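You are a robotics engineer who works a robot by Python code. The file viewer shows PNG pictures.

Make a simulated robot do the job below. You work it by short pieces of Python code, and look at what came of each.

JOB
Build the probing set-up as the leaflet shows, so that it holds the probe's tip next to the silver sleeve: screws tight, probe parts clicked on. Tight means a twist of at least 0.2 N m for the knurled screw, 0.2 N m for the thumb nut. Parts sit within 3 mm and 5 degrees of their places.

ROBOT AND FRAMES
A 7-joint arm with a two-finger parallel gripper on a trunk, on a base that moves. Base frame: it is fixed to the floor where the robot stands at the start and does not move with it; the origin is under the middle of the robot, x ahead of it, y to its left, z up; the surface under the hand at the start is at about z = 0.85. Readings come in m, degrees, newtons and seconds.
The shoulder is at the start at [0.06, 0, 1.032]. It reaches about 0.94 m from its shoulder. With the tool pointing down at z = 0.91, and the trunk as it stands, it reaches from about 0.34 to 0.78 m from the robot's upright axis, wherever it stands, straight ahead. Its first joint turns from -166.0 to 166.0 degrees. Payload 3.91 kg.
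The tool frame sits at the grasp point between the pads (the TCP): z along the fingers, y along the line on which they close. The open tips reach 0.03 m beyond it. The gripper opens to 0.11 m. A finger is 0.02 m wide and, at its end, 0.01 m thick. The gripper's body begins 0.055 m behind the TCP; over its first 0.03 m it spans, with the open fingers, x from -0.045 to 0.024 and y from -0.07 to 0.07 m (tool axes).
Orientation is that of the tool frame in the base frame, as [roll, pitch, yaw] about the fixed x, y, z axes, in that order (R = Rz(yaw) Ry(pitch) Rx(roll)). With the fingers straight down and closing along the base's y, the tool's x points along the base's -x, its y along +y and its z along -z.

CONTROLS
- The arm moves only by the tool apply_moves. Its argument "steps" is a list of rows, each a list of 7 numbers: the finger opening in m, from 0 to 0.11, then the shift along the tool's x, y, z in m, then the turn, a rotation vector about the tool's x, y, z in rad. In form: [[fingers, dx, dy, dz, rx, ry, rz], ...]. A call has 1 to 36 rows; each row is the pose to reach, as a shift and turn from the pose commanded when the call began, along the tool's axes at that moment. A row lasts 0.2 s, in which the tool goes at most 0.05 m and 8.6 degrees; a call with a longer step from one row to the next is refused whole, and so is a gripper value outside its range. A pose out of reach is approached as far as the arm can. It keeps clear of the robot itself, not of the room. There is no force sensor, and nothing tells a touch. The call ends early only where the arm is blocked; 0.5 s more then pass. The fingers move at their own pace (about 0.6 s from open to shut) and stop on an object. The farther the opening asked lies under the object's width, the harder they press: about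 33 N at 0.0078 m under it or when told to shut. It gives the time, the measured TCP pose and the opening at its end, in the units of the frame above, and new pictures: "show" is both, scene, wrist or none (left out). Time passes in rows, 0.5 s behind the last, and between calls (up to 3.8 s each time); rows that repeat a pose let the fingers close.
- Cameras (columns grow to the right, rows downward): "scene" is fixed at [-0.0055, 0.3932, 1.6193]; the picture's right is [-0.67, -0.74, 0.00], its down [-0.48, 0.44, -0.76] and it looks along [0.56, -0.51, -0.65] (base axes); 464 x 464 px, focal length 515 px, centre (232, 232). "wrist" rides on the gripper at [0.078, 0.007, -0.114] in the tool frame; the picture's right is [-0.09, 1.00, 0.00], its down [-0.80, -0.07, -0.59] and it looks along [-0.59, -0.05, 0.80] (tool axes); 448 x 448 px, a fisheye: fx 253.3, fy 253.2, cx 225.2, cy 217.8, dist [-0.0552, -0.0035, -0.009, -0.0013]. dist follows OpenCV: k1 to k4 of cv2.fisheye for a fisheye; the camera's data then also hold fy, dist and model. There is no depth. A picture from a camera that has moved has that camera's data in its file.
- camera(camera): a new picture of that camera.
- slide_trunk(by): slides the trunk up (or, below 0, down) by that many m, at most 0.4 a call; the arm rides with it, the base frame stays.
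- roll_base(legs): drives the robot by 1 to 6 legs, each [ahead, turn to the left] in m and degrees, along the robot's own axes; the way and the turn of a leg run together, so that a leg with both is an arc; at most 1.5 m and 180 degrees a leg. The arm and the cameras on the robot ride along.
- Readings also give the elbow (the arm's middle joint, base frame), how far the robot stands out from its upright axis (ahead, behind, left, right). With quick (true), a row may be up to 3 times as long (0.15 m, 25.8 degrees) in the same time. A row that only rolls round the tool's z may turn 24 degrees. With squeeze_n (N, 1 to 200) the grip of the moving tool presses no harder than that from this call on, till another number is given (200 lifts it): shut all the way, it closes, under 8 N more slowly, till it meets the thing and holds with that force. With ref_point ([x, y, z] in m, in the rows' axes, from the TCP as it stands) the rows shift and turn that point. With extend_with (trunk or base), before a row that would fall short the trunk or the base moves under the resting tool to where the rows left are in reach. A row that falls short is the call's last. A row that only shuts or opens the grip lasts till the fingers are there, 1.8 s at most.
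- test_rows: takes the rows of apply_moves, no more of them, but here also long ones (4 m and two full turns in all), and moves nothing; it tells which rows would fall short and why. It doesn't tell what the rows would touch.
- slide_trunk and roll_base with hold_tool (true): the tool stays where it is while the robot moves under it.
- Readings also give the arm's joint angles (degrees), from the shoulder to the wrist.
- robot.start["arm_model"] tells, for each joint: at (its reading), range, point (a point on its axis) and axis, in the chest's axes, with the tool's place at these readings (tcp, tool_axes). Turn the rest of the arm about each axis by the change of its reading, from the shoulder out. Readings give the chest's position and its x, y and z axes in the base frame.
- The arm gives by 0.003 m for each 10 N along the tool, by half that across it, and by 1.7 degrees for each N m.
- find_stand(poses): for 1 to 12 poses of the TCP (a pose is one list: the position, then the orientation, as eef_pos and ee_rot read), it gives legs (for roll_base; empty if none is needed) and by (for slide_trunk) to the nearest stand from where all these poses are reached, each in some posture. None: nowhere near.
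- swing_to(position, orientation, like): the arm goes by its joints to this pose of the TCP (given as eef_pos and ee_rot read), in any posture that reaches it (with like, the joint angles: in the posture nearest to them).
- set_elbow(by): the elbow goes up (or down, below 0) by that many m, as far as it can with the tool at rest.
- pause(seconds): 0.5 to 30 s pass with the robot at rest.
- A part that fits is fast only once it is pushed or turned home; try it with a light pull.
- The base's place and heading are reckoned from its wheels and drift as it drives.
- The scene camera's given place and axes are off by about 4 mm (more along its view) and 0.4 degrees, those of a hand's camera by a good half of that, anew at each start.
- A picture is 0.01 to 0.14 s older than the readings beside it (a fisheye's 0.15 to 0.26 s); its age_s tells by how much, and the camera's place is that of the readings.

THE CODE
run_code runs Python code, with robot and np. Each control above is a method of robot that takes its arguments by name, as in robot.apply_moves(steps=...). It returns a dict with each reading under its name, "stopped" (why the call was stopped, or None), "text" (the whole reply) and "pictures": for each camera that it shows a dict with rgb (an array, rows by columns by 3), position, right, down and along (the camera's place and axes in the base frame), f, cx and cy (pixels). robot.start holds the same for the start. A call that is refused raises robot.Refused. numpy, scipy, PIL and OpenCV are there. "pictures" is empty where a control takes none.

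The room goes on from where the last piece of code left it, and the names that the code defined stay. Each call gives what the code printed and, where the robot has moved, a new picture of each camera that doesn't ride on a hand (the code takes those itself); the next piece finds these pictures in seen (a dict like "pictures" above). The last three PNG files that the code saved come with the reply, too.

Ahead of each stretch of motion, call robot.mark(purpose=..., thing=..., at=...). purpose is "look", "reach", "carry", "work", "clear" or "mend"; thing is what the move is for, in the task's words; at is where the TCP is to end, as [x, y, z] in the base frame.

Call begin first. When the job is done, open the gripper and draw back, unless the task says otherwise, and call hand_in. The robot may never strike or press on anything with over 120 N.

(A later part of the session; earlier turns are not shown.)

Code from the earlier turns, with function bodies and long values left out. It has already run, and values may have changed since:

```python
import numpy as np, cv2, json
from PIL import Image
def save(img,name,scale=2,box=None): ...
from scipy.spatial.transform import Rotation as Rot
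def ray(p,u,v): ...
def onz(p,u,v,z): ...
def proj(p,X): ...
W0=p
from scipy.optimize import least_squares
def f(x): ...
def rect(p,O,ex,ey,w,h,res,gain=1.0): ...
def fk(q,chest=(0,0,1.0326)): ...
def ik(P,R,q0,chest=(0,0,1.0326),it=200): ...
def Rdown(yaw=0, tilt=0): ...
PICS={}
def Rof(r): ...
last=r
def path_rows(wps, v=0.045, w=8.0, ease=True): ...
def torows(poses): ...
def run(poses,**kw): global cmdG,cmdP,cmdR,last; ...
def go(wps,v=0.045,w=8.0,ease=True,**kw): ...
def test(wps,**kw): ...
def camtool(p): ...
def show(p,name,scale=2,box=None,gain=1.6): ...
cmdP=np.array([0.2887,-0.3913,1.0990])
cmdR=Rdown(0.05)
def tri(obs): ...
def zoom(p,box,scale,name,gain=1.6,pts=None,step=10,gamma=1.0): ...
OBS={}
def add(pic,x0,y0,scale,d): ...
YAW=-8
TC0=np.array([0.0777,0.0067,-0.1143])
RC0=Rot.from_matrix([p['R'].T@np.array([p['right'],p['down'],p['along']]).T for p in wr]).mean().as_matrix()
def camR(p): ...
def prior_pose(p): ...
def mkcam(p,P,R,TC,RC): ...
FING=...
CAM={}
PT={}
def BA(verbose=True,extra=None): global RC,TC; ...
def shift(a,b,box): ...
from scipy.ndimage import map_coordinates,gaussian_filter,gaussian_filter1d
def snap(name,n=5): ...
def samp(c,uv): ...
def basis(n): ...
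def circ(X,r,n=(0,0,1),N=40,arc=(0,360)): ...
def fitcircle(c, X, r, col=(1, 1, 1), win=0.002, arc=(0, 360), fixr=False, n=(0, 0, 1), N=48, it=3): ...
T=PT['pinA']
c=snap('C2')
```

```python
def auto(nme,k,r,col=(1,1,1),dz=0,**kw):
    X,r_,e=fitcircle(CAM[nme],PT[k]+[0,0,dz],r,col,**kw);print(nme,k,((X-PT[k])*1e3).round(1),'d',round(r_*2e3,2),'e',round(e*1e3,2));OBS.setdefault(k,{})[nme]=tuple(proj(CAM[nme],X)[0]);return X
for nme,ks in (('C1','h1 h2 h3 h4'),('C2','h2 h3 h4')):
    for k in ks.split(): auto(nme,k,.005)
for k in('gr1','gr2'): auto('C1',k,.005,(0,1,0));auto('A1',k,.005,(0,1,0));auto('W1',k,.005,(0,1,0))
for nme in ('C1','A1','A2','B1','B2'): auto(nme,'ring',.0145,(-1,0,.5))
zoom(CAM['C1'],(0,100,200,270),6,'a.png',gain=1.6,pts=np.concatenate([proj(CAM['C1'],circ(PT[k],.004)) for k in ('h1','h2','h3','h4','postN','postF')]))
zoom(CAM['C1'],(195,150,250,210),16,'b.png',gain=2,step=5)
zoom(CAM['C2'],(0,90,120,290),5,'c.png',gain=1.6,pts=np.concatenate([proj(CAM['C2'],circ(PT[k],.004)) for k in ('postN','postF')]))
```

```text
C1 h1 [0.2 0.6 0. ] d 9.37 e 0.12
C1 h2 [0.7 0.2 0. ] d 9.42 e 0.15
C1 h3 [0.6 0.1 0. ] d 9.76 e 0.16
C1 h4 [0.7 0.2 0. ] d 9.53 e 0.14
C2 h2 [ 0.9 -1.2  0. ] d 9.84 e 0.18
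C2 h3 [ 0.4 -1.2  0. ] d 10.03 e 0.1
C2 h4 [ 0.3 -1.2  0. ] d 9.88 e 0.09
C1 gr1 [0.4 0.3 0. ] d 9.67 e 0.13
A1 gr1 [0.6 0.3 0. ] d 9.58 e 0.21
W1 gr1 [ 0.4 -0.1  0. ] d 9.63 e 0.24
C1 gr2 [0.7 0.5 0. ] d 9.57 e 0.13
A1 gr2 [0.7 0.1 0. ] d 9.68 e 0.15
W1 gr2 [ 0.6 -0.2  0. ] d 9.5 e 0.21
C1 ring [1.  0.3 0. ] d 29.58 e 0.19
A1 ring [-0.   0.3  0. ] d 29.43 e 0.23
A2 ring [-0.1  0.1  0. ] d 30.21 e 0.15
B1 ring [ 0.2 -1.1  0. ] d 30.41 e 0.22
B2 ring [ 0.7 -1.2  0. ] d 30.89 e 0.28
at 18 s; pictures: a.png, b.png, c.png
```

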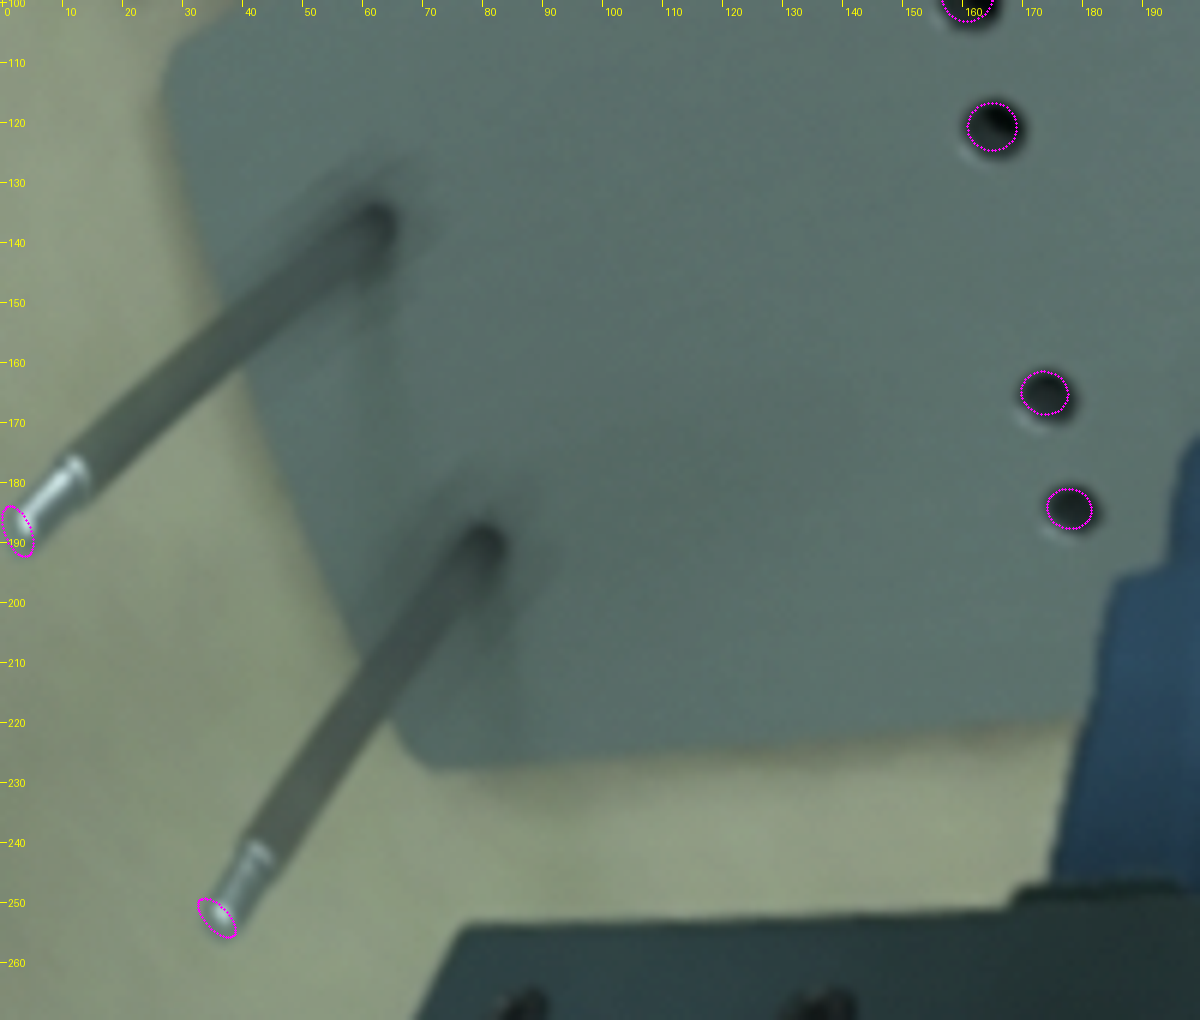

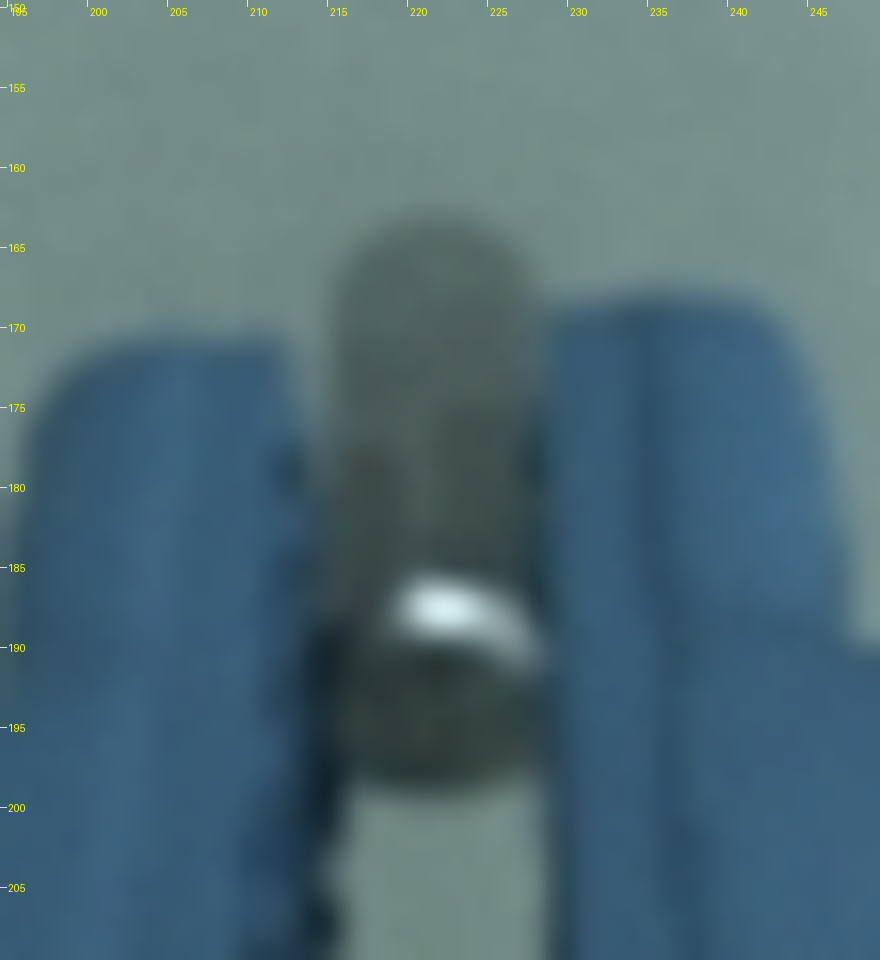

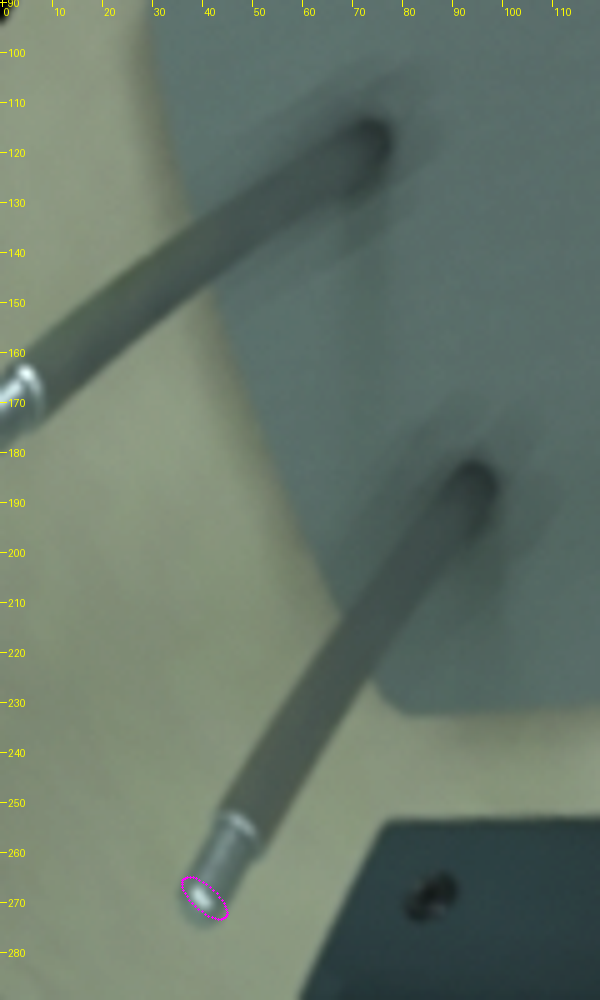

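```python
add('B1',0,10,5,dict(ring=(374,749)));add('B2',0,100,5,dict(ring=(344,724)))
add('C2',0,90,5,dict(postF=(202,907)));add('C1',0,100,6,dict(postF=(214,921),postN=(15,531)))
add('C1',0,0,2,dict(sleeve=(799,174),ruby=(788,237)))
add('B3',170,130,9,dict(pinA=(459,565)))
c=CAM['B3']
for k,r_,col in (('screwB',.0135,(-1,0,0)),('screwA',.0135,(-1,0,0)),('pinB',.0045,(-1,0,0))):
    for nme in('B3','B2','B1'):
        X,rr,e=fitcircle(CAM[nme],PT[k],r_,col);print(nme,k,((X-PT[k])*1e3).round(1),rr*2e3,e*1e3)
        if nme=='B3':OBS[k][nme]=tuple(proj(CAM[nme],X)[0])
def extra(X):
    h=[X['h%d'%i] for i in (1,2,3,4)];d=(h[0]-h[3])/np.linalg.norm(h[0]-h[3]);n=np.array([-d[1],d[0],0]);m=(h[0]+h[3])/2
    r=[(h[i][2]-h[0][2])/1e-4 for i in (1,2,3)]+[(h[i]-m)@n/1e-4 for i in(1,2)]+[((h[1]+h[2])/2-m)@d/1e-4]
    r+=[(X['postF'][2]-X['postN'][2])/1e-4,(X['postF']-X['postN'])@n/2e-4,((X['postF']+X['postN'])/2-m)@d/2e-4,(X['gr1'][2]-X['gr2'][2])/1e-4,(X['or1'][2]-X['or2'][2])/1e-4]
    r+=[(np.linalg.norm(X['postF']-X['postN'])-np.linalg.norm(X[a+'1']-X[a+'2']))/3e-4 for a in('gr','or')]
    return r
BA(extra=extra)
TOOL=lambda: mkcam(W0,np.zeros(3),np.eye(3),TC,RC)
def intool(c,X): return c['Re'].T@(np.array(X)-c['Pe'])
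print('pin top in tool at B3',intool(CAM['B3'],PT['pinA'])*1e3)
print('hole in tool at C2',intool(CAM['C2'],PT['h2'])*1e3)
t=TOOL()
for z in (.045,.048,.051,.054):
    print(z,proj(t,[[.005,0,z],[0,0,z],[0,-.005,z],[0,.005,z]]).round(1).tolist())
print(proj(t,[[0,0,.018],[-.004,0,.018]]))
```

```text
B3 screwB [-0.6  0.6  0. ] 26.75327962788149 0.1642352931414794
B2 screwB [-0.5  0.1  0. ] 26.95235937014556 0.17663895018856862
B1 screwB [-0.4  0.1  0. ] 26.739029444546514 0.17614198510570023
B3 screwA [-0.3  1.1  0. ] 26.792698495231992 0.19913570154857554
B2 screwA [-0.3 -0.   0. ] 27.106465439052982 0.21760886184055683
B1 screwA [-0.3 -0.   0. ] 27.12900606520278 0.17707554517333576
B3 pinB [-0.6  0.4  0. ] 9.306905703731825 0.13559728337699278
B2 pinB [-0.3  0.3  0. ] 10.11278735791754 0.1735395103071769
B1 pinB [-0.3  0.2  0. ] 9.08181915845706 0.1369527413340886
handeye [ 0.94  1.85 -0.17 -0.18  0.15  0.23 -0.8  -0.05  0.63] sd [0.63 0.3  1.23 0.11 0.08 0.06 0.22 0.93 0.32] cost 62.37401713887052 200
A1 [ 1.06 -0.01 -0.33 -0.03 -0.01 -0.01]
A2 [-0.18 -1.66  0.32 -0.13 -0.03 -0.01]
B1 [-0.31  0.05 -0.09  0.01  0.02 -0.02]
B2 [ 0.32  0.16 -0.47  0.03  0.    0.06]
B3 [ 0.01  0.13  0.32 -0.01 -0.   -0.  ]
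C1 [-0.18 -0.32  0.05 -0.01  0.03  0.07]
C2 [-0.1   0.62 -0.18  0.02 -0.01 -0.03]
S0 [ 1.46  2.17 -2.36 -0.1   0.28  0.3 ]
W0 [ 0.81  0.01  0.39  0.02 -0.02 -0.05]
W1 [-0.2   0.12  0.35  0.1  -0.01 -0.02]
stud [ 0.4063 -0.1391  0.9161] [0.7 0.5 1.4] {'A2': 0.6, 'S0': 0.6, 'W1': 0.1, 'A1': 0.6}
bush [ 0.4079 -0.0837  0.8791] [0.7 0.5 1.4] {'A2': 0.3, 'S0': 0.4, 'W1': 0.2, 'B1': 0.3, 'B2': 0.2, 'W0': 0.1}
screwB [0.4137 0.0362 0.9002] [0.7 0.4 1.3] {'A2': 0.9, 'S0': 0.4, 'W1': 0.2, 'B1': 0.3, 'B2': 0.1, 'B3': 0.1}
pinB [0.416  0.0914 0.8872] [0.7 0.4 1.4] {'A2': 0.3, 'S0': 0.1, 'B1': 0.2, 'B2': 0.2, 'B3': 0.2}
pinA [0.4177 0.1363 0.8877] [0.7 0.4 1.4] {'A2': 0.1, 'S0': 0.2, 'B1': 0.0, 'B2': 0.3, 'B3': 0.4}
yel1 [0.4613 0.0476 0.8814] [0.7 0.4 1.4] {'A2': 0.1, 'S0': 0.1, 'W1': 0.3, 'B1': 0.1, 'B2': 0.2}
blk1 [0.4803 0.0855 0.9079] [0.7 0.4 1.5] {'A2': 0.1, 'S0': 0.1, 'B1': 0.2}
blk2 [0.4827 0.1334 0.9069] [0.8 0.5 1.5] {'A2': 0.0, 'S0': 0.3, 'B1': 0.2}
nut1 [0.5059 0.0123 0.879 ] [0.7 0.5 1.5] {'A2': 0.2, 'S0': 0.2, 'W1': 0.4, 'B1': 0.2}
nut2 [0.5199 0.1256 0.8791] [0.8 0.5 1.6] {'A2': 0.0, 'S0': 0.0, 'B1': 0.0}
yel2 [0.5608 0.0439 0.8802] [0.9 0.6 1.6] {'A2': 0.1, 'S0': 0.1, 'W1': 0.1}
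ext [0.5451 0.0786 0.9008] [0.8 0.5 1.5] {'A2': 0.1, 'S0': 0.5, 'B1': 0.3}
ring [ 0.4746 -0.0741  0.8708] [0.7 0.5 1.3] {'A2': 0.1, 'S0': 0.2, 'W1': 0.4, 'B1': 0.1, 'B2': 0.2, 'A1': 0.1, 'C1': 0.2}
sleeve [ 0.4857 -0.1232  0.9017] [0.7 0.5 1.3] {'A2': 0.6, 'S0': 0.3, 'W1': 0.3, 'B1': 0.5, 'B2': 0.5, 'A1': 0.6, 'C1': 0.3}
ruby [ 0.5184 -0.1324  0.9007] [0.7 0.5 1.3] {'A2': 0.4, 'S0': 0.5, 'B1': 0.5, 'A1': 0.1, 'C1': 0.4}
peg1 [ 0.4761 -0.0105  0.8728] [0.7 0.5 1.5] {'A2': 0.2, 'S0': 0.3, 'B1': 0.5}
peg2 [0.4785 0.0375 0.8736] [0.7 0.5 1.5] {'A2': 0.1, 'S0': 0.2, 'B1': 0.0}
peg3 [0.5482 0.1311 0.8708] [0.9 0.6 1.6] {'A2': 0.2, 'S0': 0.2}
peg4 [0.5434 0.0267 0.8627] [0.9 0.6 1.7] {'A2': 0.0, 'S0': 0.0}
ptip [ 0.5411 -0.0326  0.886 ] [0.9 0.6 1.8] {'A2': 0.2, 'S0': 0.3}
screwA [ 0.4109 -0.0236  0.9004] [0.7 0.6 1.4] {'S0': 0.3, 'W1': 0.1, 'B1': 0.2, 'B2': 0.2, 'B3': 0.2}
h4 [ 0.475  -0.3459  0.8699] [0.7 0.4 1.4] {'A1': 0.2, 'S0': 0.2, 'W1': 0.1, 'A2': 0.2, 'C1': 0.3, 'C2': 0.3}
h3 [ 0.497  -0.3487  0.8699] [0.7 0.4 1.4] {'A1': 0.3, 'S0': 0.3, 'W1': 0.1, 'A2': 0.3, 'C1': 0.2, 'C2': 0.2}
h2 [ 0.5445 -0.3548  0.8699] [0.7 0.4 1.4] {'A1': 0.1, 'S0': 0.2, 'B1': 0.2, 'B2': 0.5, 'A2': 0.4, 'C1': 0.2, 'C2': 0.1}
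h1 [ 0.5665 -0.3576  0.8699] [0.7 0.4 1.4] {'A1': 0.2, 'S0': 0.2, 'B1': 0.2, 'B2': 0.1, 'A2': 0.3, 'C1': 0.5}
postN [ 0.4705 -0.4682  0.9797] [0.7 0.8 1.4] {'A1': 0.2, 'S0': 0.1, 'C1': 0.4}
postF [ 0.5399 -0.4771  0.9797] [0.8 0.8 1.4] {'A1': 0.5, 'S0': 0.7, 'C2': 0.3, 'C1': 0.5}
or1 [ 0.714  -0.442   0.8614] [1.5 1.1 1.9] {'A1': 0.5, 'S0': 0.1, 'A2': 1.7}
or2 [ 0.7243 -0.3728  0.8614] [1.4 1.  1.9] {'A1': 0.4, 'S0': 0.2, 'A2': 0.0}
gr1 [ 0.3606 -0.5129  0.8678] [0.8 0.6 1.4] {'A1': 0.2, 'S0': 0.5, 'W1': 0.3, 'W0': 0.1, 'C1': 0.1}
gr2 [ 0.3669 -0.4433  0.8678] [0.8 0.5 1.4] {'A1': 0.2, 'S0': 0.3, 'W1': 0.3, 'W0': 0.1, 'C1': 0.1}
[array([ 0.1, -0.3]), array([0.2, 0.5]), array([-0.1, -0.2]), array([-0. ,  0.3]), array([ 0.2, -0.7]), array([-0.2,  0.3])]
pin top in tool at B3 [-0.13103617 -0.63227673 18.33992   ]
hole in tool at C2 [-0.26785809 -0.35289871 75.63228134]
0.045 [[221.5, 166.3], [222.2, 172.6], [215.1, 173.2], [229.3, 172.1]]
0.048 [[221.5, 164.5], [222.2, 170.8], [215.2, 171.4], [229.2, 170.2]]
0.051 [[221.5, 162.7], [222.2, 169.0], [215.3, 169.6], [229.1, 168.4]]
0.054 [[221.6, 161.1], [222.2, 167.2], [215.5, 167.8], [229.1, 166.7]]
[[221.90474594 192.27774942]
 [222.53497909 197.80736961]]
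at 18 s; pictures: none, as the robot has not moved
```

```python
def sync(c):
    global cmdP,cmdR
    cmdP=c['Pe'].copy();cmdR=c['Re'].copy()
def pnp(nme,sig=.25):
    # pose of one picture from known points + the readings
    p=PICS[nme];P0,R0=prior_pose(p);ks=[k for k in OBS if nme in OBS[k] and k in PT]
    X=np.array([PT[k] for k in ks]);uv=np.array([OBS[k][nme] for k in ks])
    def mk(d): return mkcam(p,P0+d[:3]*1e-3,Rot.from_rotvec(np.radians(d[3:])).as_matrix()@R0,TC,RC)
    o=least_squares(lambda d:np.r_[d[:3]/.45,d[3:]/.05,((proj(mk(d),X)-uv)/sig).ravel()],np.zeros(6),loss='soft_l1',f_scale=1.5)
    CAM[nme]=c=mk(o.x);print('pnp',nme,o.x.round(2),'rms px',np.sqrt(np.mean((proj(c,X)-uv)**2)).round(2),'Pe',c['Pe'].round(4),'Pe-cmd',((c['Pe']-p['cP'])*1e3).round(2));return c
sync(CAM['C2'])
RY=Rdown(YAW)
def tcp_for(X,off,R): return np.array(X)-R@np.array(off)
pin_off=np.array([-.0004,-.0003,.052])
go([(tcp_for(PT['h2']+[0,0,.003],pin_off,RY),RY,None,.007)])
c=snap('C3')
for k in('h3','h4'): auto('C3',k,.005)
c=pnp('C3');print('hole in tool',intool(c,PT['h2'])*1e3)
zoom(c,(195,150,250,210),16,'b.png',gain=2,step=5,pts=proj(c,circ(PT['h2'],.005)))
```

```text
t 19.9 pos [0.5429, -0.3548, 0.924] err mm [-1.2 -0.3 -0.9] deg [ 0.42  0.14 -0.4 ] grip 0.0083 q [14.7, 40.7, -38.2, 94.3, 29.3, 55.8, -54.8] chest z 1.0316
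C3 h3 [-0.1  0.6  0. ] d 10.05 e 0.06
C3 h4 [0.1 0.7 0. ] d 10.05 e 0.08
pnp C3 [-0.02 -0.57  0.12 -0.    0.    0.01] rms px 0.14 Pe [ 0.5435 -0.3549  0.9245] Pe-cmd [-0.58 -0.49 -0.44]
hole in tool [-1.08932571e+00 -4.94492920e-02  5.45563710e+01]
at 20 s; pictures: scene, b.png
```

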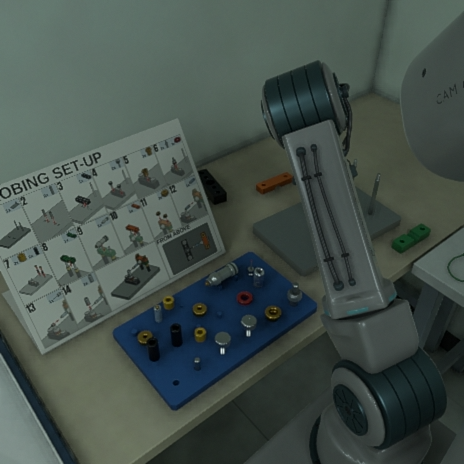

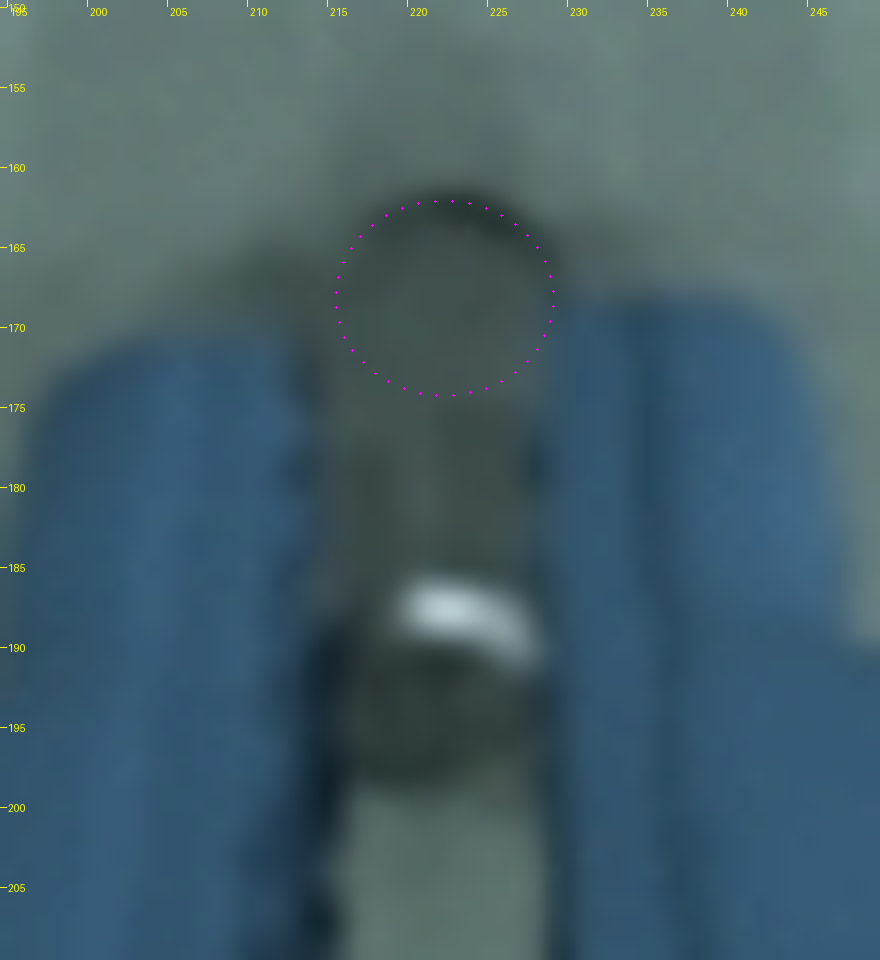

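```python
def gray(c): return c.get('fl',c['rgb'].astype(np.float32))@np.array([.3,.5,.2],np.float32)
def ortho(c,O,ex,ey,w,h,res):
    xs=np.arange(-w/2,w/2,res);ys=np.arange(-h/2,h/2,res)
    X=np.array(O)+xs[None,:,None]*np.array(ex)+ys[:,None,None]*np.array(ey)
    uv=proj(c,X.reshape(-1,3)).reshape(len(ys),len(xs),2).astype(np.float32)
    return cv2.remap(c.get('fl',c['rgb'].astype(np.float32)),uv[...,0],uv[...,1],cv2.INTER_CUBIC)
def pshift(a,b,O,ex,ey,w,h,res):
    A,B=[cv2.cvtColor(ortho(c,O,ex,ey,w,h,res),cv2.COLOR_RGB2GRAY) for c in(a,b)]
    cc,M=cv2.findTransformECC(A,B,np.eye(2,3,dtype=np.float32),cv2.MOTION_TRANSLATION,(3,100,1e-6),None,3);return (M[:,2]*res*1e3).round(2),round(cc,3)
c2,c3=CAM['C2'],CAM['C3']
O=onz(c2,28,315,.85);print(O)
d=ray(c2,28,315);a,b=basis(d)
print('far corner',pshift(c2,c3,O,a,b,.1,.1,.002),pshift(CAM['C1'],c2,O,a,b,.1,.1,.002))
for u,v in((35,88),(362,34),(352,208),(82,230)):
    O=onz(c2,u,v,.87);print(O.round(3),pshift(c2,c3,O,[1,0,0],[0,1,0],.025,.025,.0005),pshift(CAM['C1'],c2,O,[1,0,0],[0,1,0],.025,.025,.0005))
for k in ('B1','B2','B3','B4','C1','C2','C3'):
    p=PICS[k];print(k,np.degrees(Rot.from_matrix(camR(p)@RC0.T@RY.T).as_rotvec()).round(2),np.degrees(Rot.from_matrix(p['R']@RY.T).as_rotvec()).round(2),np.degrees(Rot.from_matrix(fk(p['q'])[1]@RY.T).as_rotvec()).round(2),((fk(p['q'],(.0742,0,1.032))[0]-CAM.get(k,CAM['B3'])['Pe'])*1e3).round(1))
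```

```text
[ 0.82065276 -0.9689343   0.85      ]
far corner (array([ 0.26, -2.62], dtype=float32), 0.864) (array([-1.83, -0.38], dtype=float32), 0.954)
[ 0.419 -0.504  0.87 ] (array([0.57, 1.56], dtype=float32), 0.957) (array([-0.53, -0.78], dtype=float32), 0.991)
Traceback (most recent call last):
  File "code20", line 16, in <module>
    O=onz(c2,u,v,.87);print(O.round(3),pshift(c2,c3,O,[1,0,0],[0,1,0],.025,.025,.0005),pshift(CAM['C1'],c2,O,[1,0,0],[0,1,0],.025,.025,.0005))
                                                                                       ~~~~~~^^^^^^^^^^^^^^^^^^^^^^^^^^^^^^^^^^^^^^^^^^^^^^^^
  File "code20", line 10, in pshift
    cc,M=cv2.findTransformECC(A,B,np.eye(2,3,dtype=np.float32),cv2.MOTION_TRANSLATION,(3,100,1e-6),None,3);return (M[:,2]*res*1e3).round(2),round(cc,3)
         ~~~~~~~~~~~~~~~~~~~~^^^^^^^^^^^^^^^^^^^^^^^^^^^^^^^^^^^^^^^^^^^^^^^^^^^^^^^^^^^^^^^^^^^^^^^^^^^^^
cv2.error: OpenCV(4.12.0) /io/opencv/modules/video/src/ecc.cpp:574: error: (-7:Iterations do not converge) NaN encountered. in function 'findTransformECC'
at 20 s; pictures: none, as the robot has not moved
```

```python
for k in ('A1','A2','A3','B1','B2','B3','B4','C1','C2','C3'):
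    p=PICS[k];Rn=p['cR'];print(k,np.degrees(Rot.from_matrix(camR(p)@RC0.T@Rn.T).as_rotvec()).round(2),np.degrees(Rot.from_matrix(p['R']@Rn.T).as_rotvec()).round(2),np.degrees(Rot.from_matrix(fk(p['q'])[1]@Rn.T).as_rotvec()).round(2),((fk(p['q'],(.0742,0,1.032))[0]-p['cP'])*1e3).round(1),((prior_pose(p)[0]-p['cP'])*1e3).round(1))
ims=[np.clip(ortho(CAM[k],[.52,-.37,.8699],Rdown(-7.3)@[0,-1,0],Rdown(-7.3)@[1,0,0],.34,.22,.0005)*1.7,0,255).astype(np.uint8) for k in('A1','C1','C2','C3')]
Image.fromarray(np.vstack([np.hstack(ims[:2]),np.hstack(ims[2:])])).save('a.png')
```

```text
A1 [ 0.1  -0.04  0.11] [0.  0.  0.1] [-0.05  0.02 -0.06] [ 1.9 -0.2 -1.4] [ 1.2  0.9 -1.5]
A2 [-0.13 -0.    0.08] [-0.1 -0.   0.1] [-0.11 -0.1   0.06] [ 2.2 -0.6 -1.4] [ 1.7 -0.7 -1.7]
A3 [ 0.05  0.01 -0.07] [ 0.07  0.1  -0.13] [ 0.    0.11 -0.2 ] [ 0.8 -0.9 -0.1] [0.4 1.2 1.1]
B1 [-0.01 -0.21  0.29] [-0.04 -0.3   0.2 ] [ 0.   -0.26  0.16] [ 0.8 -1.  -1.9] [ 0.2  0.3 -1.5]
B2 [-0.03 -0.32  0.16] [-0.05 -0.4   0.2 ] [-0.01 -0.35  0.1 ] [ 0.1 -1.  -0.2] [-1.1  0.   0.7]
B3 [-0.06 -0.33  0.25] [-0.04 -0.3   0.2 ] [-0.01 -0.25  0.23] [-0.1  0.1 -0.6] [-0.5  0.4 -0.3]
B4 [-0.08 -0.22  0.06] [-0.04 -0.3   0.2 ] [ 0.   -0.26  0.05] [ 0.9  0.1 -0.7] [-0.   1.4 -0.1]
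C1 [-0.07 -0.2   0.17] [-0.04 -0.3   0.2 ] [-0.04 -0.21  0.06] [-0.9 -1.8  0.3] [-0.2 -0.6 -0.1]
C2 [-0.15 -0.19  0.16] [-0.04 -0.3   0.2 ] [-0.05 -0.22  0.16] [ 0.8 -1.3  0.3] [ 0.5 -0.6  0.7]
C3 [ 0.31  0.15 -0.26] [ 0.42  0.14 -0.4 ] [ 0.34  0.21 -0.39] [-0.4 -1.1 -0.7] [-0.6  0.1 -0.6]
at 20 s; pictures: a.png
```

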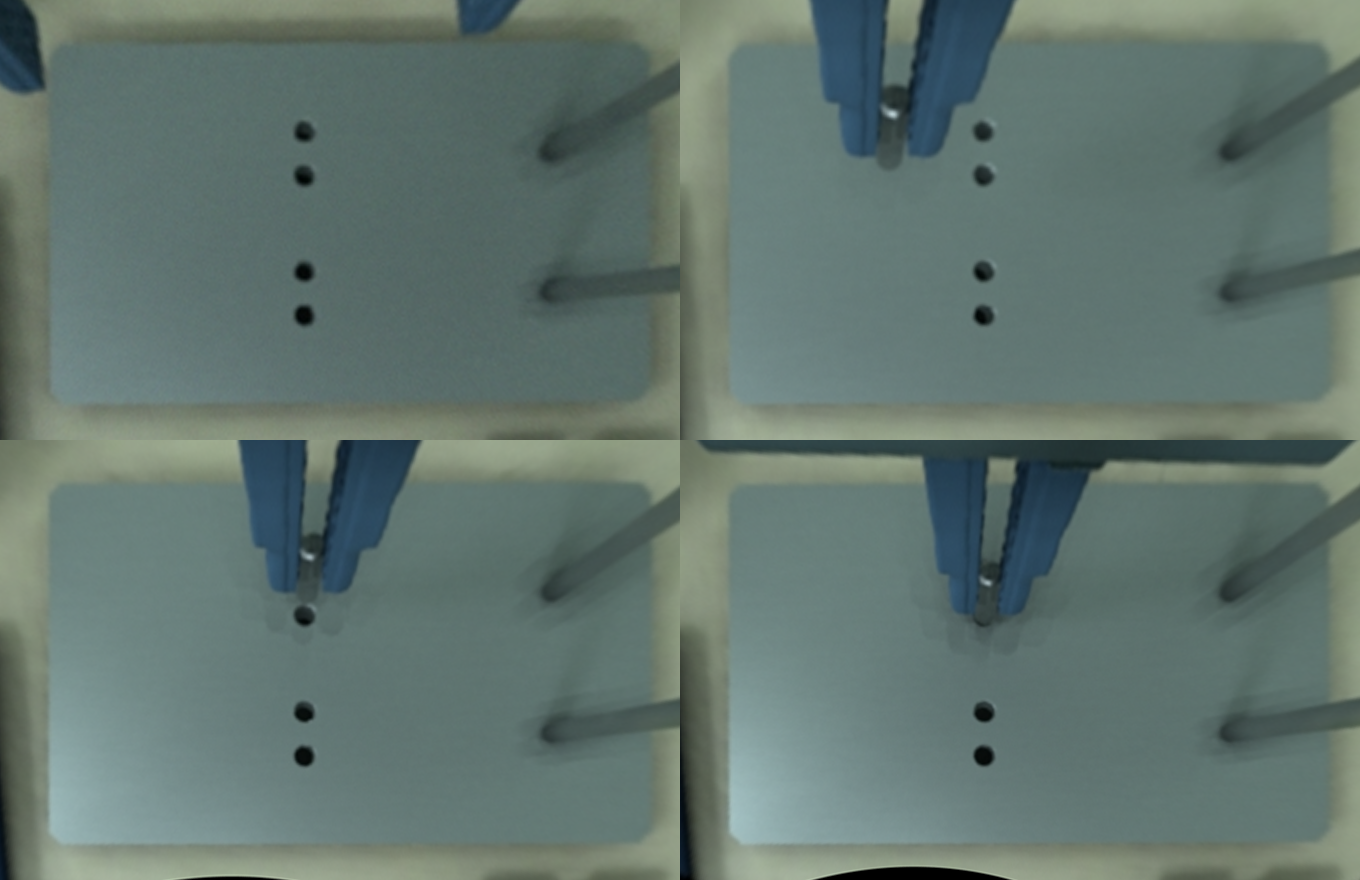

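```python
def rays(p,uv):
    uv=np.atleast_2d(uv)
    if p.get('model')=='fisheye':
        xd=(uv[:,0]-p['cx'])/p['f'];yd=(uv[:,1]-p['cy'])/p['fy'];td=np.hypot(xd,yd);k=p['dist'];t=td.copy()
        for i in range(12): t-=(t*(1+k[0]*t**2+k[1]*t**4+k[2]*t**6+k[3]*t**8)-td)/(1+3*k[0]*t**2+5*k[1]*t**4+7*k[2]*t**6+9*k[3]*t**8)
        s=np.sin(t)/np.maximum(td,1e-9);d=np.c_[xd*s,yd*s,np.cos(t)]
    else:
        d=np.c_[(uv[:,0]-p['cx'])/p['f'],(uv[:,1]-p['cy'])/p['f'],np.ones(len(uv))];d/=np.linalg.norm(d,axis=1)[:,None]
    return d   # camera axes
def cM(c): return np.array([c['right'],c['down'],c['along']])
def visible(c,uv):
    u,v=uv[:,0],uv[:,1];ok=(u>4)&(u<443)&(v>4)&(np.hypot(u-225,v-218)<245)&(v<246-(u-75)*.055)
    t=TOOL();g=c.get('g',.11)/2
    for sg in(-1,1):
        P=np.array([[x,sg*y,z] for x in(-.012,.012) for y,z in((g-.002,.034),(g+.014,.034),(g+.022,0),(g+.026,-.05),(g-.002,-.05))])
        hull=cv2.convexHull(proj(t,P).astype(np.float32))
        ok&=np.array([cv2.pointPolygonTest(hull,(float(a),float(b)),True)<-3 for a,b in uv])
    return ok
def edgepts(c,A,B,nrm,feat,win=.003,N=30,minq=.4):
    t=np.linspace(0,1,N);s=np.linspace(-win,win,41);C=A+t[:,None]*(B-A)
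    uv=proj(c,(C[:,None,:]+s[None,:,None]*nrm).reshape(-1,3)).reshape(N,41,2)
    f=feat(samp(c,uv));g=np.gradient(gaussian_filter1d(f,2,axis=1,mode='nearest'),axis=1)
    j=np.clip(g.argmax(1),1,39);I=np.arange(N);g0,g1,g2=g[I,j-1],g[I,j],g[I,j+1]
    d=s[j]+np.clip(.5*(g0-g2)/np.minimum(g0-2*g1+g2,-1e-9),-1,1)*(s[1]-s[0])
    ok=(j>1)&(j<39)&visible(c,uv[:,0])&visible(c,uv[:,-1])
    if ok.sum()<3: return np.zeros((0,2)),d[ok]
    ok&=g1>minq*np.median(g1[ok])
    return proj(c,C+d[:,None]*nrm)[ok],d[ok]
PL=np.array([.5188,-.3655,np.radians(-7.3),.09,.15,.869])  # centre x,y, yaw, half x, half y, z
def plate_lines(PL):
    ex=np.array([np.cos(PL[2]),np.sin(PL[2]),0]);ey=np.array([-ex[1],ex[0],0]);C=np.array([PL[0],PL[1],PL[5]]);m=.012
    return [(C+sg*PL[3]*ex-(PL[4]-m)*ey,C+sg*PL[3]*ex+(PL[4]-m)*ey,sg*ex) for sg in(1,-1)]+[(C+sg*PL[4]*ey-(PL[3]-m)*ex,C+sg*PL[4]*ey+(PL[3]-m)*ex,sg*ey) for sg in(1,-1)]
LOBS={}
def plate_obs(nme,win=.003,verbose=False):
    c=CAM[nme];LOBS[nme]=[]
    for i,(A,B,n) in enumerate(plate_lines(PL)):
        if (np.array(c['position'])-A)@n>-.004: continue
        uv,d=edgepts(c,A,B,n,lambda v:v[...,0]-v[...,2]*.85,win)
        if len(d)>=3:
            k=np.abs(d-np.median(d))<.0012
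            LOBS[nme].append((i,rays(c,uv[k])))
            if verbose: print(nme,i,k.sum(),(np.median(d)*1e3).round(2),(d[k].std()*1e3).round(2),end=' | ')
    if verbose: print()
PL[0:2]=np.array([.52,-.37])+(Rdown(-7.3)@[0,-1,0])[:2]*.0045-(Rdown(-7.3)@[1,0,0])[:2]*-.0015
for k in('A1','C1','C2','C3'): plate_obs(k,.005,True)
```

```text
A1 0 18 1.11 0.55 | A1 1 24 -0.23 0.71 | A1 2 21 0.12 0.62 | A1 3 22 1.23 0.57 | 
C1 0 13 1.78 0.39 | C1 1 30 -0.2 0.43 | C1 2 30 0.4 0.29 | C1 3 25 1.43 0.53 | 
C2 0 16 1.29 0.42 | C2 1 30 0.54 0.34 | C2 2 30 0.92 0.34 | C2 3 25 2.02 0.33 | 
C3 0 7 0.46 0.23 | C3 1 30 0.09 0.41 | C3 2 30 0.88 0.36 | C3 3 25 0.85 0.36 |
at 20 s; pictures: none, as the robot has not moved
```

```python
chroma=lambda v:(v[...,0]-v[...,2])/(v.sum(-1)+10)
def plate_obs(nme,win=.003,verbose=False):
    c=CAM[nme];LOBS[nme]=[]
    for i,(A,B,n) in enumerate(plate_lines(PL)):
        if (np.array(c['position'])-A)@n>-.004: continue
        uv,d=edgepts(c,A,B,n,chroma,win,N=40)
        if len(d)>=3:
            k=np.abs(d-np.median(d))<.0012
            if k.sum()<3: continue
            LOBS[nme].append((i,rays(c,uv[k])))
            if verbose: print(nme,i,k.sum(),(np.median(d)*1e3).round(2),(d[k].std()*1e3).round(2),end=' | ')
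    if verbose: print()
for k in('A1','C1','C2','C3'): plate_obs(k,.004,True)
def line_res(c,obs,PL):
    L=plate_lines(PL);o=np.array(c['position']);M=cM(c);r=[]
    for i,d in obs:
        n=np.cross(L[i][0]-o,L[i][1]-o);n/=np.linalg.norm(n);r.append(d@(M@n)*253)
    return np.concatenate(r) if r else np.zeros(0)
def prior_pose(p):
    Rs=[p['R'],camR(p)@RC0.T]+([fk(p['q'])[1]] if 'q' in p else [])
    Ra=Rot.from_matrix(Rs).mean().as_matrix()
    return (p['P']+(np.array(p['position'])-Ra@TC0))/2,Ra
def BA(verbose=True,extra=None,pics=None):
    global TC,RC,PL
    if pics is None: pics=sorted({n for o in OBS.values() for n in o}|set(LOBS))
    pts=[k for k,o in OBS.items() if len([n for n in o if n in pics])>1]
    X0=np.array([PT[k] if k in PT else tri([(CAM[n],*uv) for n,uv in OBS[k].items()])[0] for k in pts]);PL0=PL.copy()
    pri={n:(prior_pose(PICS[n]) if 'P' in PICS[n] else (np.array(PICS[n]['position']),camR(PICS[n]))) for n in pics}
    idx={n:[i for i,k in enumerate(pts) if n in OBS[k]] for n in pics};uv={n:np.array([OBS[pts[i]][n] for i in idx[n]]) for n in pics}
    NP=15;sm={n:{k:PICS[n][k] for k in('f','cx','cy','fy','dist','model') if k in PICS[n]} for n in pics}
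    def unpack(x,full=False):
        tc=TC0+x[:3]*1e-3;rc=RC0@Rot.from_rotvec(np.radians(x[3:6])).as_matrix();cams={}
        D=x[NP:NP+6*len(pics)].reshape(-1,6);Rs=Rot.from_rotvec(np.radians(D[:,3:])).as_matrix()
        for j,n in enumerate(pics):
            P=pri[n][0]+D[j,:3]*1e-3;R=Rs[j]@pri[n][1];b=PICS[n] if full else sm[n]
            cams[n]=mkcam(b,P,R,tc,rc) if 'P' in PICS[n] else mkcam(b,P,R,np.zeros(3),np.eye(3))
        return tc,rc,cams,X0+x[NP+6*len(pics):].reshape(-1,3)*1e-3,PL0+x[9:15]*1e-3
    def res(x):
        tc,rc,cams,X,pl=unpack(x);r=[x[:3]/2.3,x[3:6]/.25,x[6:9]/[1,1,.5]];Xd=dict(zip(pts,X))
        for j,n in enumerate(pics):
            d=x[NP+6*j:NP+6+6*j]
            s=(.45,.05) if 'P' in PICS[n] else (5,.4)
            if n=='W0': s=(2,.15)
            if n in('A1','A2','W1','B1'): s=(.8,.08)
            r+=[d[:3]/s[0],d[3:]/s[1]]
            if idx[n]: r.append(((proj(cams[n],X[idx[n]])-uv[n])/(.3 if 'P' in PICS[n] else .3)).ravel())
            if n in LOBS: r.append(line_res(cams[n],LOBS[n],pl)/.6)
        c=mkcam(sm['W0'] if 'W0' in sm else W0,np.zeros(3),np.eye(3),tc,rc)
        r.append(((proj(c,[[sx*(.01+x[6]*1e-3),sy*(g/2+x[8]*1e-3),.03+x[7]*1e-3] for (sx,sy,g),u in FING])-[u for _,u in FING])/.6).ravel())
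        d=Xd['h1']-Xd['h4'];r.append([(np.arctan2(d[1],d[0])-pl[2])/1e-3,(pl[5]-Xd['h1'][2]+.0005)/7e-4])
        if extra: r.append(np.array(extra(Xd)))
        return np.concatenate(r)
    o=least_squares(res,np.zeros(NP+6*len(pics)+3*len(pts)),loss='soft_l1',f_scale=1.5,max_nfev=15)
    TC,RC,cams,X,PL=unpack(o.x,True);CAM.update(cams);PT.update(zip(pts,X))
    sd=np.sqrt(np.diag(np.linalg.inv(o.jac.T@o.jac)))
    print('handeye',o.x[:9].round(2),'sd',sd[:9].round(2),'cost',o.cost,len(o.fun)-len(o.x),'PL',PL.round(4),np.degrees(PL[2]))
    for j,n in enumerate(pics): print(n,o.x[NP+6*j:NP+6+6*j].round(2),((cams[n]['Pe']-PICS[n]['cP'])*1e3).round(2) if 'cP' in PICS[n] else '',line_res(cams[n],LOBS[n],PL).std().round(2) if LOBS.get(n) else '')
    if verbose:
        for i,k in enumerate(pts): print(k,X[i].round(4),{n:round(float(np.linalg.norm(proj(cams[n],X[i])[0]-u)),1) for n,u in OBS[k].items() if n in cams})
BA(extra=extra)
print('pin top in tool at B3',intool(CAM['B3'],PT['pinA'])*1e3)
for k in('C2','C3'):print('hole in tool',intool(CAM[k],PT['h2'])*1e3)
```

```text
A1 0 26 1.07 0.7 | A1 1 37 0.08 0.56 | A1 2 34 0.49 0.49 | A1 3 27 0.89 0.46 | 
C1 0 18 1.21 0.46 | C1 1 38 -0.08 0.36 | C1 2 40 0.45 0.23 | C1 3 33 0.96 0.53 | 
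C2 0 21 1.04 0.51 | C2 1 40 0.6 0.36 | C2 2 40 1.22 0.38 | C2 3 34 1.91 0.45 | 
C3 0 9 0.16 0.16 | C3 1 40 0.12 0.5 | C3 2 40 1.15 0.39 | C3 3 33 0.75 0.4 | 
handeye [ 1.21  1.88  0.05 -0.33  0.16  0.19 -0.8  -0.15  0.59] sd [0.61 0.27 1.24 0.07 0.06 0.06 0.23 0.93 0.32] cost 160.22127675089212 710 PL [ 0.5183 -0.3742 -0.1248  0.0901  0.1501  0.8702] -7.151632439991871
A1 [ 1.09  0.49 -0.31 -0.06  0.07  0.03] [ 2.25  1.29 -1.81] 0.42
A2 [-0.63 -1.68  0.65 -0.13 -0.04 -0.04] [ 1.06 -2.34 -1.02] 
B1 [-0.52  0.01 -0.1   0.02  0.03 -0.03] [-0.32  0.26 -1.63] 
B2 [ 0.34  0.05 -0.73  0.03  0.01  0.05] [-0.73  0.05  0.01] 
B3 [-0.02  0.1   0.36 -0.   -0.   -0.01] [-0.54  0.48  0.06] 
C1 [-0.27 -0.17  0.14 -0.    0.05  0.09] [-0.51 -0.75  0.01] 0.27
C2 [ 0.16  0.74 -0.72  0.03 -0.05 -0.01] [0.68 0.1  0.  ] 0.34
C3 [ 0.06 -0.59  0.43 -0.05 -0.05 -0.04] [-0.52 -0.53 -0.15] 0.34
S0 [ 0.45  2.16 -3.76 -0.12  0.17  0.29]  
W0 [ 0.44  0.16  0.04  0.03 -0.01 -0.09]  
W1 [-0.79  0.34  0.47  0.12  0.01 -0.02] [-0.49  0.03 -0.04] 
stud [ 0.4063 -0.1391  0.9164] {'A2': 0.5, 'S0': 0.7, 'W1': 0.2, 'A1': 0.4}
bush [ 0.408  -0.0836  0.879 ] {'A2': 0.2, 'S0': 0.4, 'W1': 0.1, 'B1': 0.2, 'B2': 0.2, 'W0': 0.1}
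screwB [0.4138 0.0362 0.9002] {'A2': 0.9, 'S0': 0.4, 'W1': 0.2, 'B1': 0.3, 'B2': 0.1, 'B3': 0.1}
pinB [0.4161 0.0913 0.8872] {'A2': 0.3, 'S0': 0.1, 'B1': 0.2, 'B2': 0.2, 'B3': 0.2}
pinA [0.4177 0.1363 0.8876] {'A2': 0.0, 'S0': 0.1, 'B1': 0.0, 'B2': 0.3, 'B3': 0.3}
yel1 [0.4614 0.0476 0.8815] {'A2': 0.1, 'S0': 0.1, 'W1': 0.3, 'B1': 0.1, 'B2': 0.1}
blk1 [0.4803 0.0855 0.9079] {'A2': 0.2, 'S0': 0.2, 'B1': 0.2}
blk2 [0.4827 0.1334 0.9069] {'A2': 0.0, 'S0': 0.3, 'B1': 0.2}
nut1 [0.5059 0.0123 0.8791] {'A2': 0.2, 'S0': 0.2, 'W1': 0.2, 'B1': 0.2}
nut2 [0.5199 0.1255 0.8793] {'A2': 0.0, 'S0': 0.0, 'B1': 0.0}
yel2 [0.5608 0.0439 0.8805] {'A2': 0.0, 'S0': 0.1, 'W1': 0.1}
ext [0.545  0.0786 0.9009] {'A2': 0.0, 'S0': 0.5, 'B1': 0.2}
ring [ 0.4747 -0.0742  0.8708] {'A2': 0.1, 'S0': 0.2, 'W1': 0.3, 'B1': 0.1, 'B2': 0.2, 'A1': 0.0, 'C1': 0.1}
sleeve [ 0.4857 -0.1233  0.9018] {'A2': 0.6, 'S0': 0.4, 'W1': 0.3, 'B1': 0.6, 'B2': 0.4, 'A1': 0.5, 'C1': 0.3}
ruby [ 0.5184 -0.1325  0.9009] {'A2': 0.4, 'S0': 0.5, 'B1': 0.5, 'A1': 0.1, 'C1': 0.3}
peg1 [ 0.4762 -0.0106  0.8731] {'A2': 0.2, 'S0': 0.3, 'B1': 0.4}
peg2 [0.4786 0.0374 0.8736] {'A2': 0.1, 'S0': 0.2, 'B1': 0.0}
peg3 [0.5482 0.131  0.871 ] {'A2': 0.1, 'S0': 0.2}
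peg4 [0.5436 0.0266 0.8629] {'A2': 0.0, 'S0': 0.0}
ptip [ 0.5413 -0.0326  0.8861] {'A2': 0.1, 'S0': 0.3}
screwA [ 0.4109 -0.0235  0.9005] {'S0': 0.4, 'W1': 0.1, 'B1': 0.2, 'B2': 0.3, 'B3': 0.2}
h4 [ 0.4753 -0.3459  0.8703] {'A1': 0.1, 'S0': 0.1, 'W1': 0.1, 'A2': 0.3, 'C1': 0.2, 'C2': 0.1, 'C3': 0.2}
h3 [ 0.4971 -0.3486  0.8703] {'A1': 0.3, 'S0': 0.3, 'W1': 0.1, 'A2': 0.3, 'C1': 0.2, 'C2': 0.1, 'C3': 0.3}
h2 [ 0.5445 -0.3546  0.8703] {'A1': 0.1, 'S0': 0.2, 'B1': 0.2, 'B2': 0.5, 'A2': 0.4, 'C1': 0.2, 'C2': 0.2}
h1 [ 0.5664 -0.3573  0.8703] {'A1': 0.2, 'S0': 0.2, 'B1': 0.2, 'B2': 0.2, 'A2': 0.4, 'C1': 0.4}
postN [ 0.4706 -0.4685  0.9792] {'A1': 0.2, 'S0': 0.1, 'C1': 0.6}
postF [ 0.5402 -0.4772  0.9792] {'A1': 0.4, 'S0': 0.6, 'C2': 0.5, 'C1': 0.8}
or1 [ 0.7137 -0.4417  0.8624] {'A1': 0.4, 'S0': 0.1, 'A2': 1.6}
or2 [ 0.7239 -0.3722  0.8624] {'A1': 0.3, 'S0': 0.2, 'A2': 0.2}
gr1 [ 0.3608 -0.5128  0.8677] {'A1': 0.2, 'S0': 0.4, 'W1': 0.2, 'W0': 0.2, 'C1': 0.1}
gr2 [ 0.3671 -0.4431  0.8677] {'A1': 0.2, 'S0': 0.3, 'W1': 0.2, 'W0': 0.2, 'C1': 0.1}
pin top in tool at B3 [-0.27105423 -0.68404981 18.46430281]
hole in tool [-1.38867016e-02 -3.15989682e-01  7.46589703e+01]
hole in tool [-0.99826566  0.26315812 54.41982211]
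at 20 s; pictures: none, as the robot has not moved
```

```python
def pnp(nme,sig=.25,verbose=True):
    p=PICS[nme];P0,R0=prior_pose(p);ks=[k for k in OBS if nme in OBS[k] and k in PT]
    X=np.array([PT[k] for k in ks]).reshape(-1,3);uv=np.array([OBS[k][nme] for k in ks]).reshape(-1,2)
    def mk(d): return mkcam(p,P0+d[:3]*1e-3,Rot.from_rotvec(np.radians(d[3:])).as_matrix()@R0,TC,RC)
    def f(d):
        c=mk(d);return np.r_[d[:3]/.5,d[3:]/.06,((proj(c,X)-uv)/sig).ravel(),line_res(c,LOBS.get(nme,[]),PL)/.6]
    o=least_squares(f,np.zeros(6),loss='soft_l1',f_scale=1.5)
    CAM[nme]=c=mk(o.x)
    if verbose: print('pnp',nme,o.x.round(2),'rms',np.sqrt(np.mean(o.fun[6:]**2)).round(2),len(o.fun)-6,'Pe',c['Pe'].round(4),'Pe-cmd',((c['Pe']-p['cP'])*1e3).round(2))
    return c
def onplate(nme,holes=()):
    c=snap(nme)
    for k in holes: auto(nme,k,.005)
    plate_obs(nme);pnp(nme,verbose=False);plate_obs(nme,.002);return pnp(nme)
robot.mark(purpose='work',thing='first dowel pin',at=[.5442,-.3543,.905])
P0=cmdP.copy();d=np.array([.0006,.0006,0])
go([(P0+d+[0,0,-.001],None,None),(P0+d+[0,0,-.009],None,None,.002)],ease=False)
c=onplate('C4',('h3','h4'));print('hole in tool',intool(c,PT['h2'])*1e3)
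zoom(c,(195,150,250,210),14,'b.png',gain=2,step=5,pts=proj(c,circ(PT['h2'],.005)))
```

```text
t 21.1 pos [0.5449, -0.3546, 0.9168] err mm [ 0.2 -0.7  0.9] deg [ 0.31  0.06 -0.4 ] grip 0.0083 q [14.8, 41.2, -37.8, 94.8, 29.7, 54.6, -55.0] chest z 1.0316
C4 h3 [ 0.1 -0.   0. ] d 10.2 e 0.11
C4 h4 [ 0.2 -0.1  0. ] d 10.1 e 0.07
pnp C4 [-0.05  0.02 -0.48 -0.15 -0.03 -0.02] rms 0.61 115 Pe [ 0.5443 -0.3544  0.9163] Pe-cmd [-0.45 -0.52  0.38]
hole in tool [-0.31011335 -0.22464557 45.9448703 ]
at 21 s; pictures: scene, b.png
```

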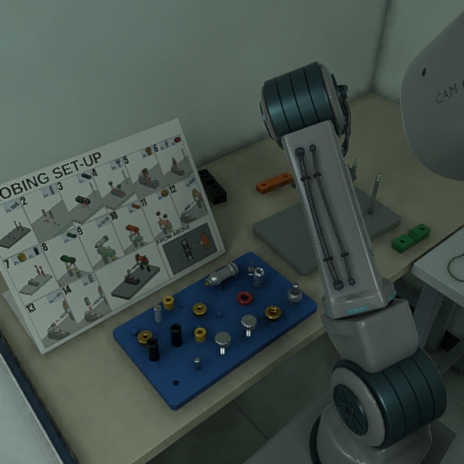

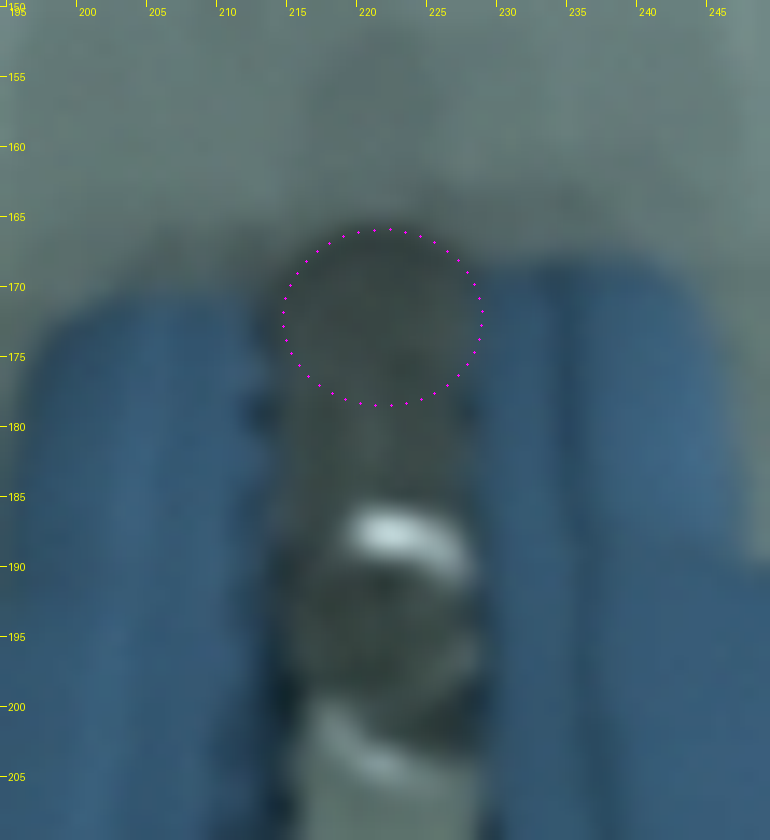

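```python
go([([*cmdP[:2],.9025],None,None,.003)],ease=False)
c=onplate('C5',('h3','h4'));print('hole in tool',intool(c,PT['h2'])*1e3)
zoom(c,(195,150,250,210),14,'b.png',gain=2,step=5,pts=proj(c,circ(PT['h2'],.005)))
```

```text
t 22.4 pos [0.5446, -0.3541, 0.9077] err mm [-0.1 -0.2  5.2] deg [ 0.11  0.08 -0.4 ] grip 0.0083 q [15.2, 42.1, -37.2, 94.9, 30.1, 53.6, -55.3] chest z 1.0318
C5 h3 [0.1 0.4 0. ] d 10.18 e 0.07
C5 h4 [0.2 0.3 0. ] d 10.13 e 0.07
pnp C5 [-0.18 -0.33 -0.09 -0.05 -0.09 -0.01] rms 0.63 111 Pe [ 0.5443 -0.3543  0.907 ] Pe-cmd [-0.42 -0.49  4.46]
hole in tool [-0.27713878 -0.22471345 36.61563922]
at 22 s; pictures: scene, b.png
```

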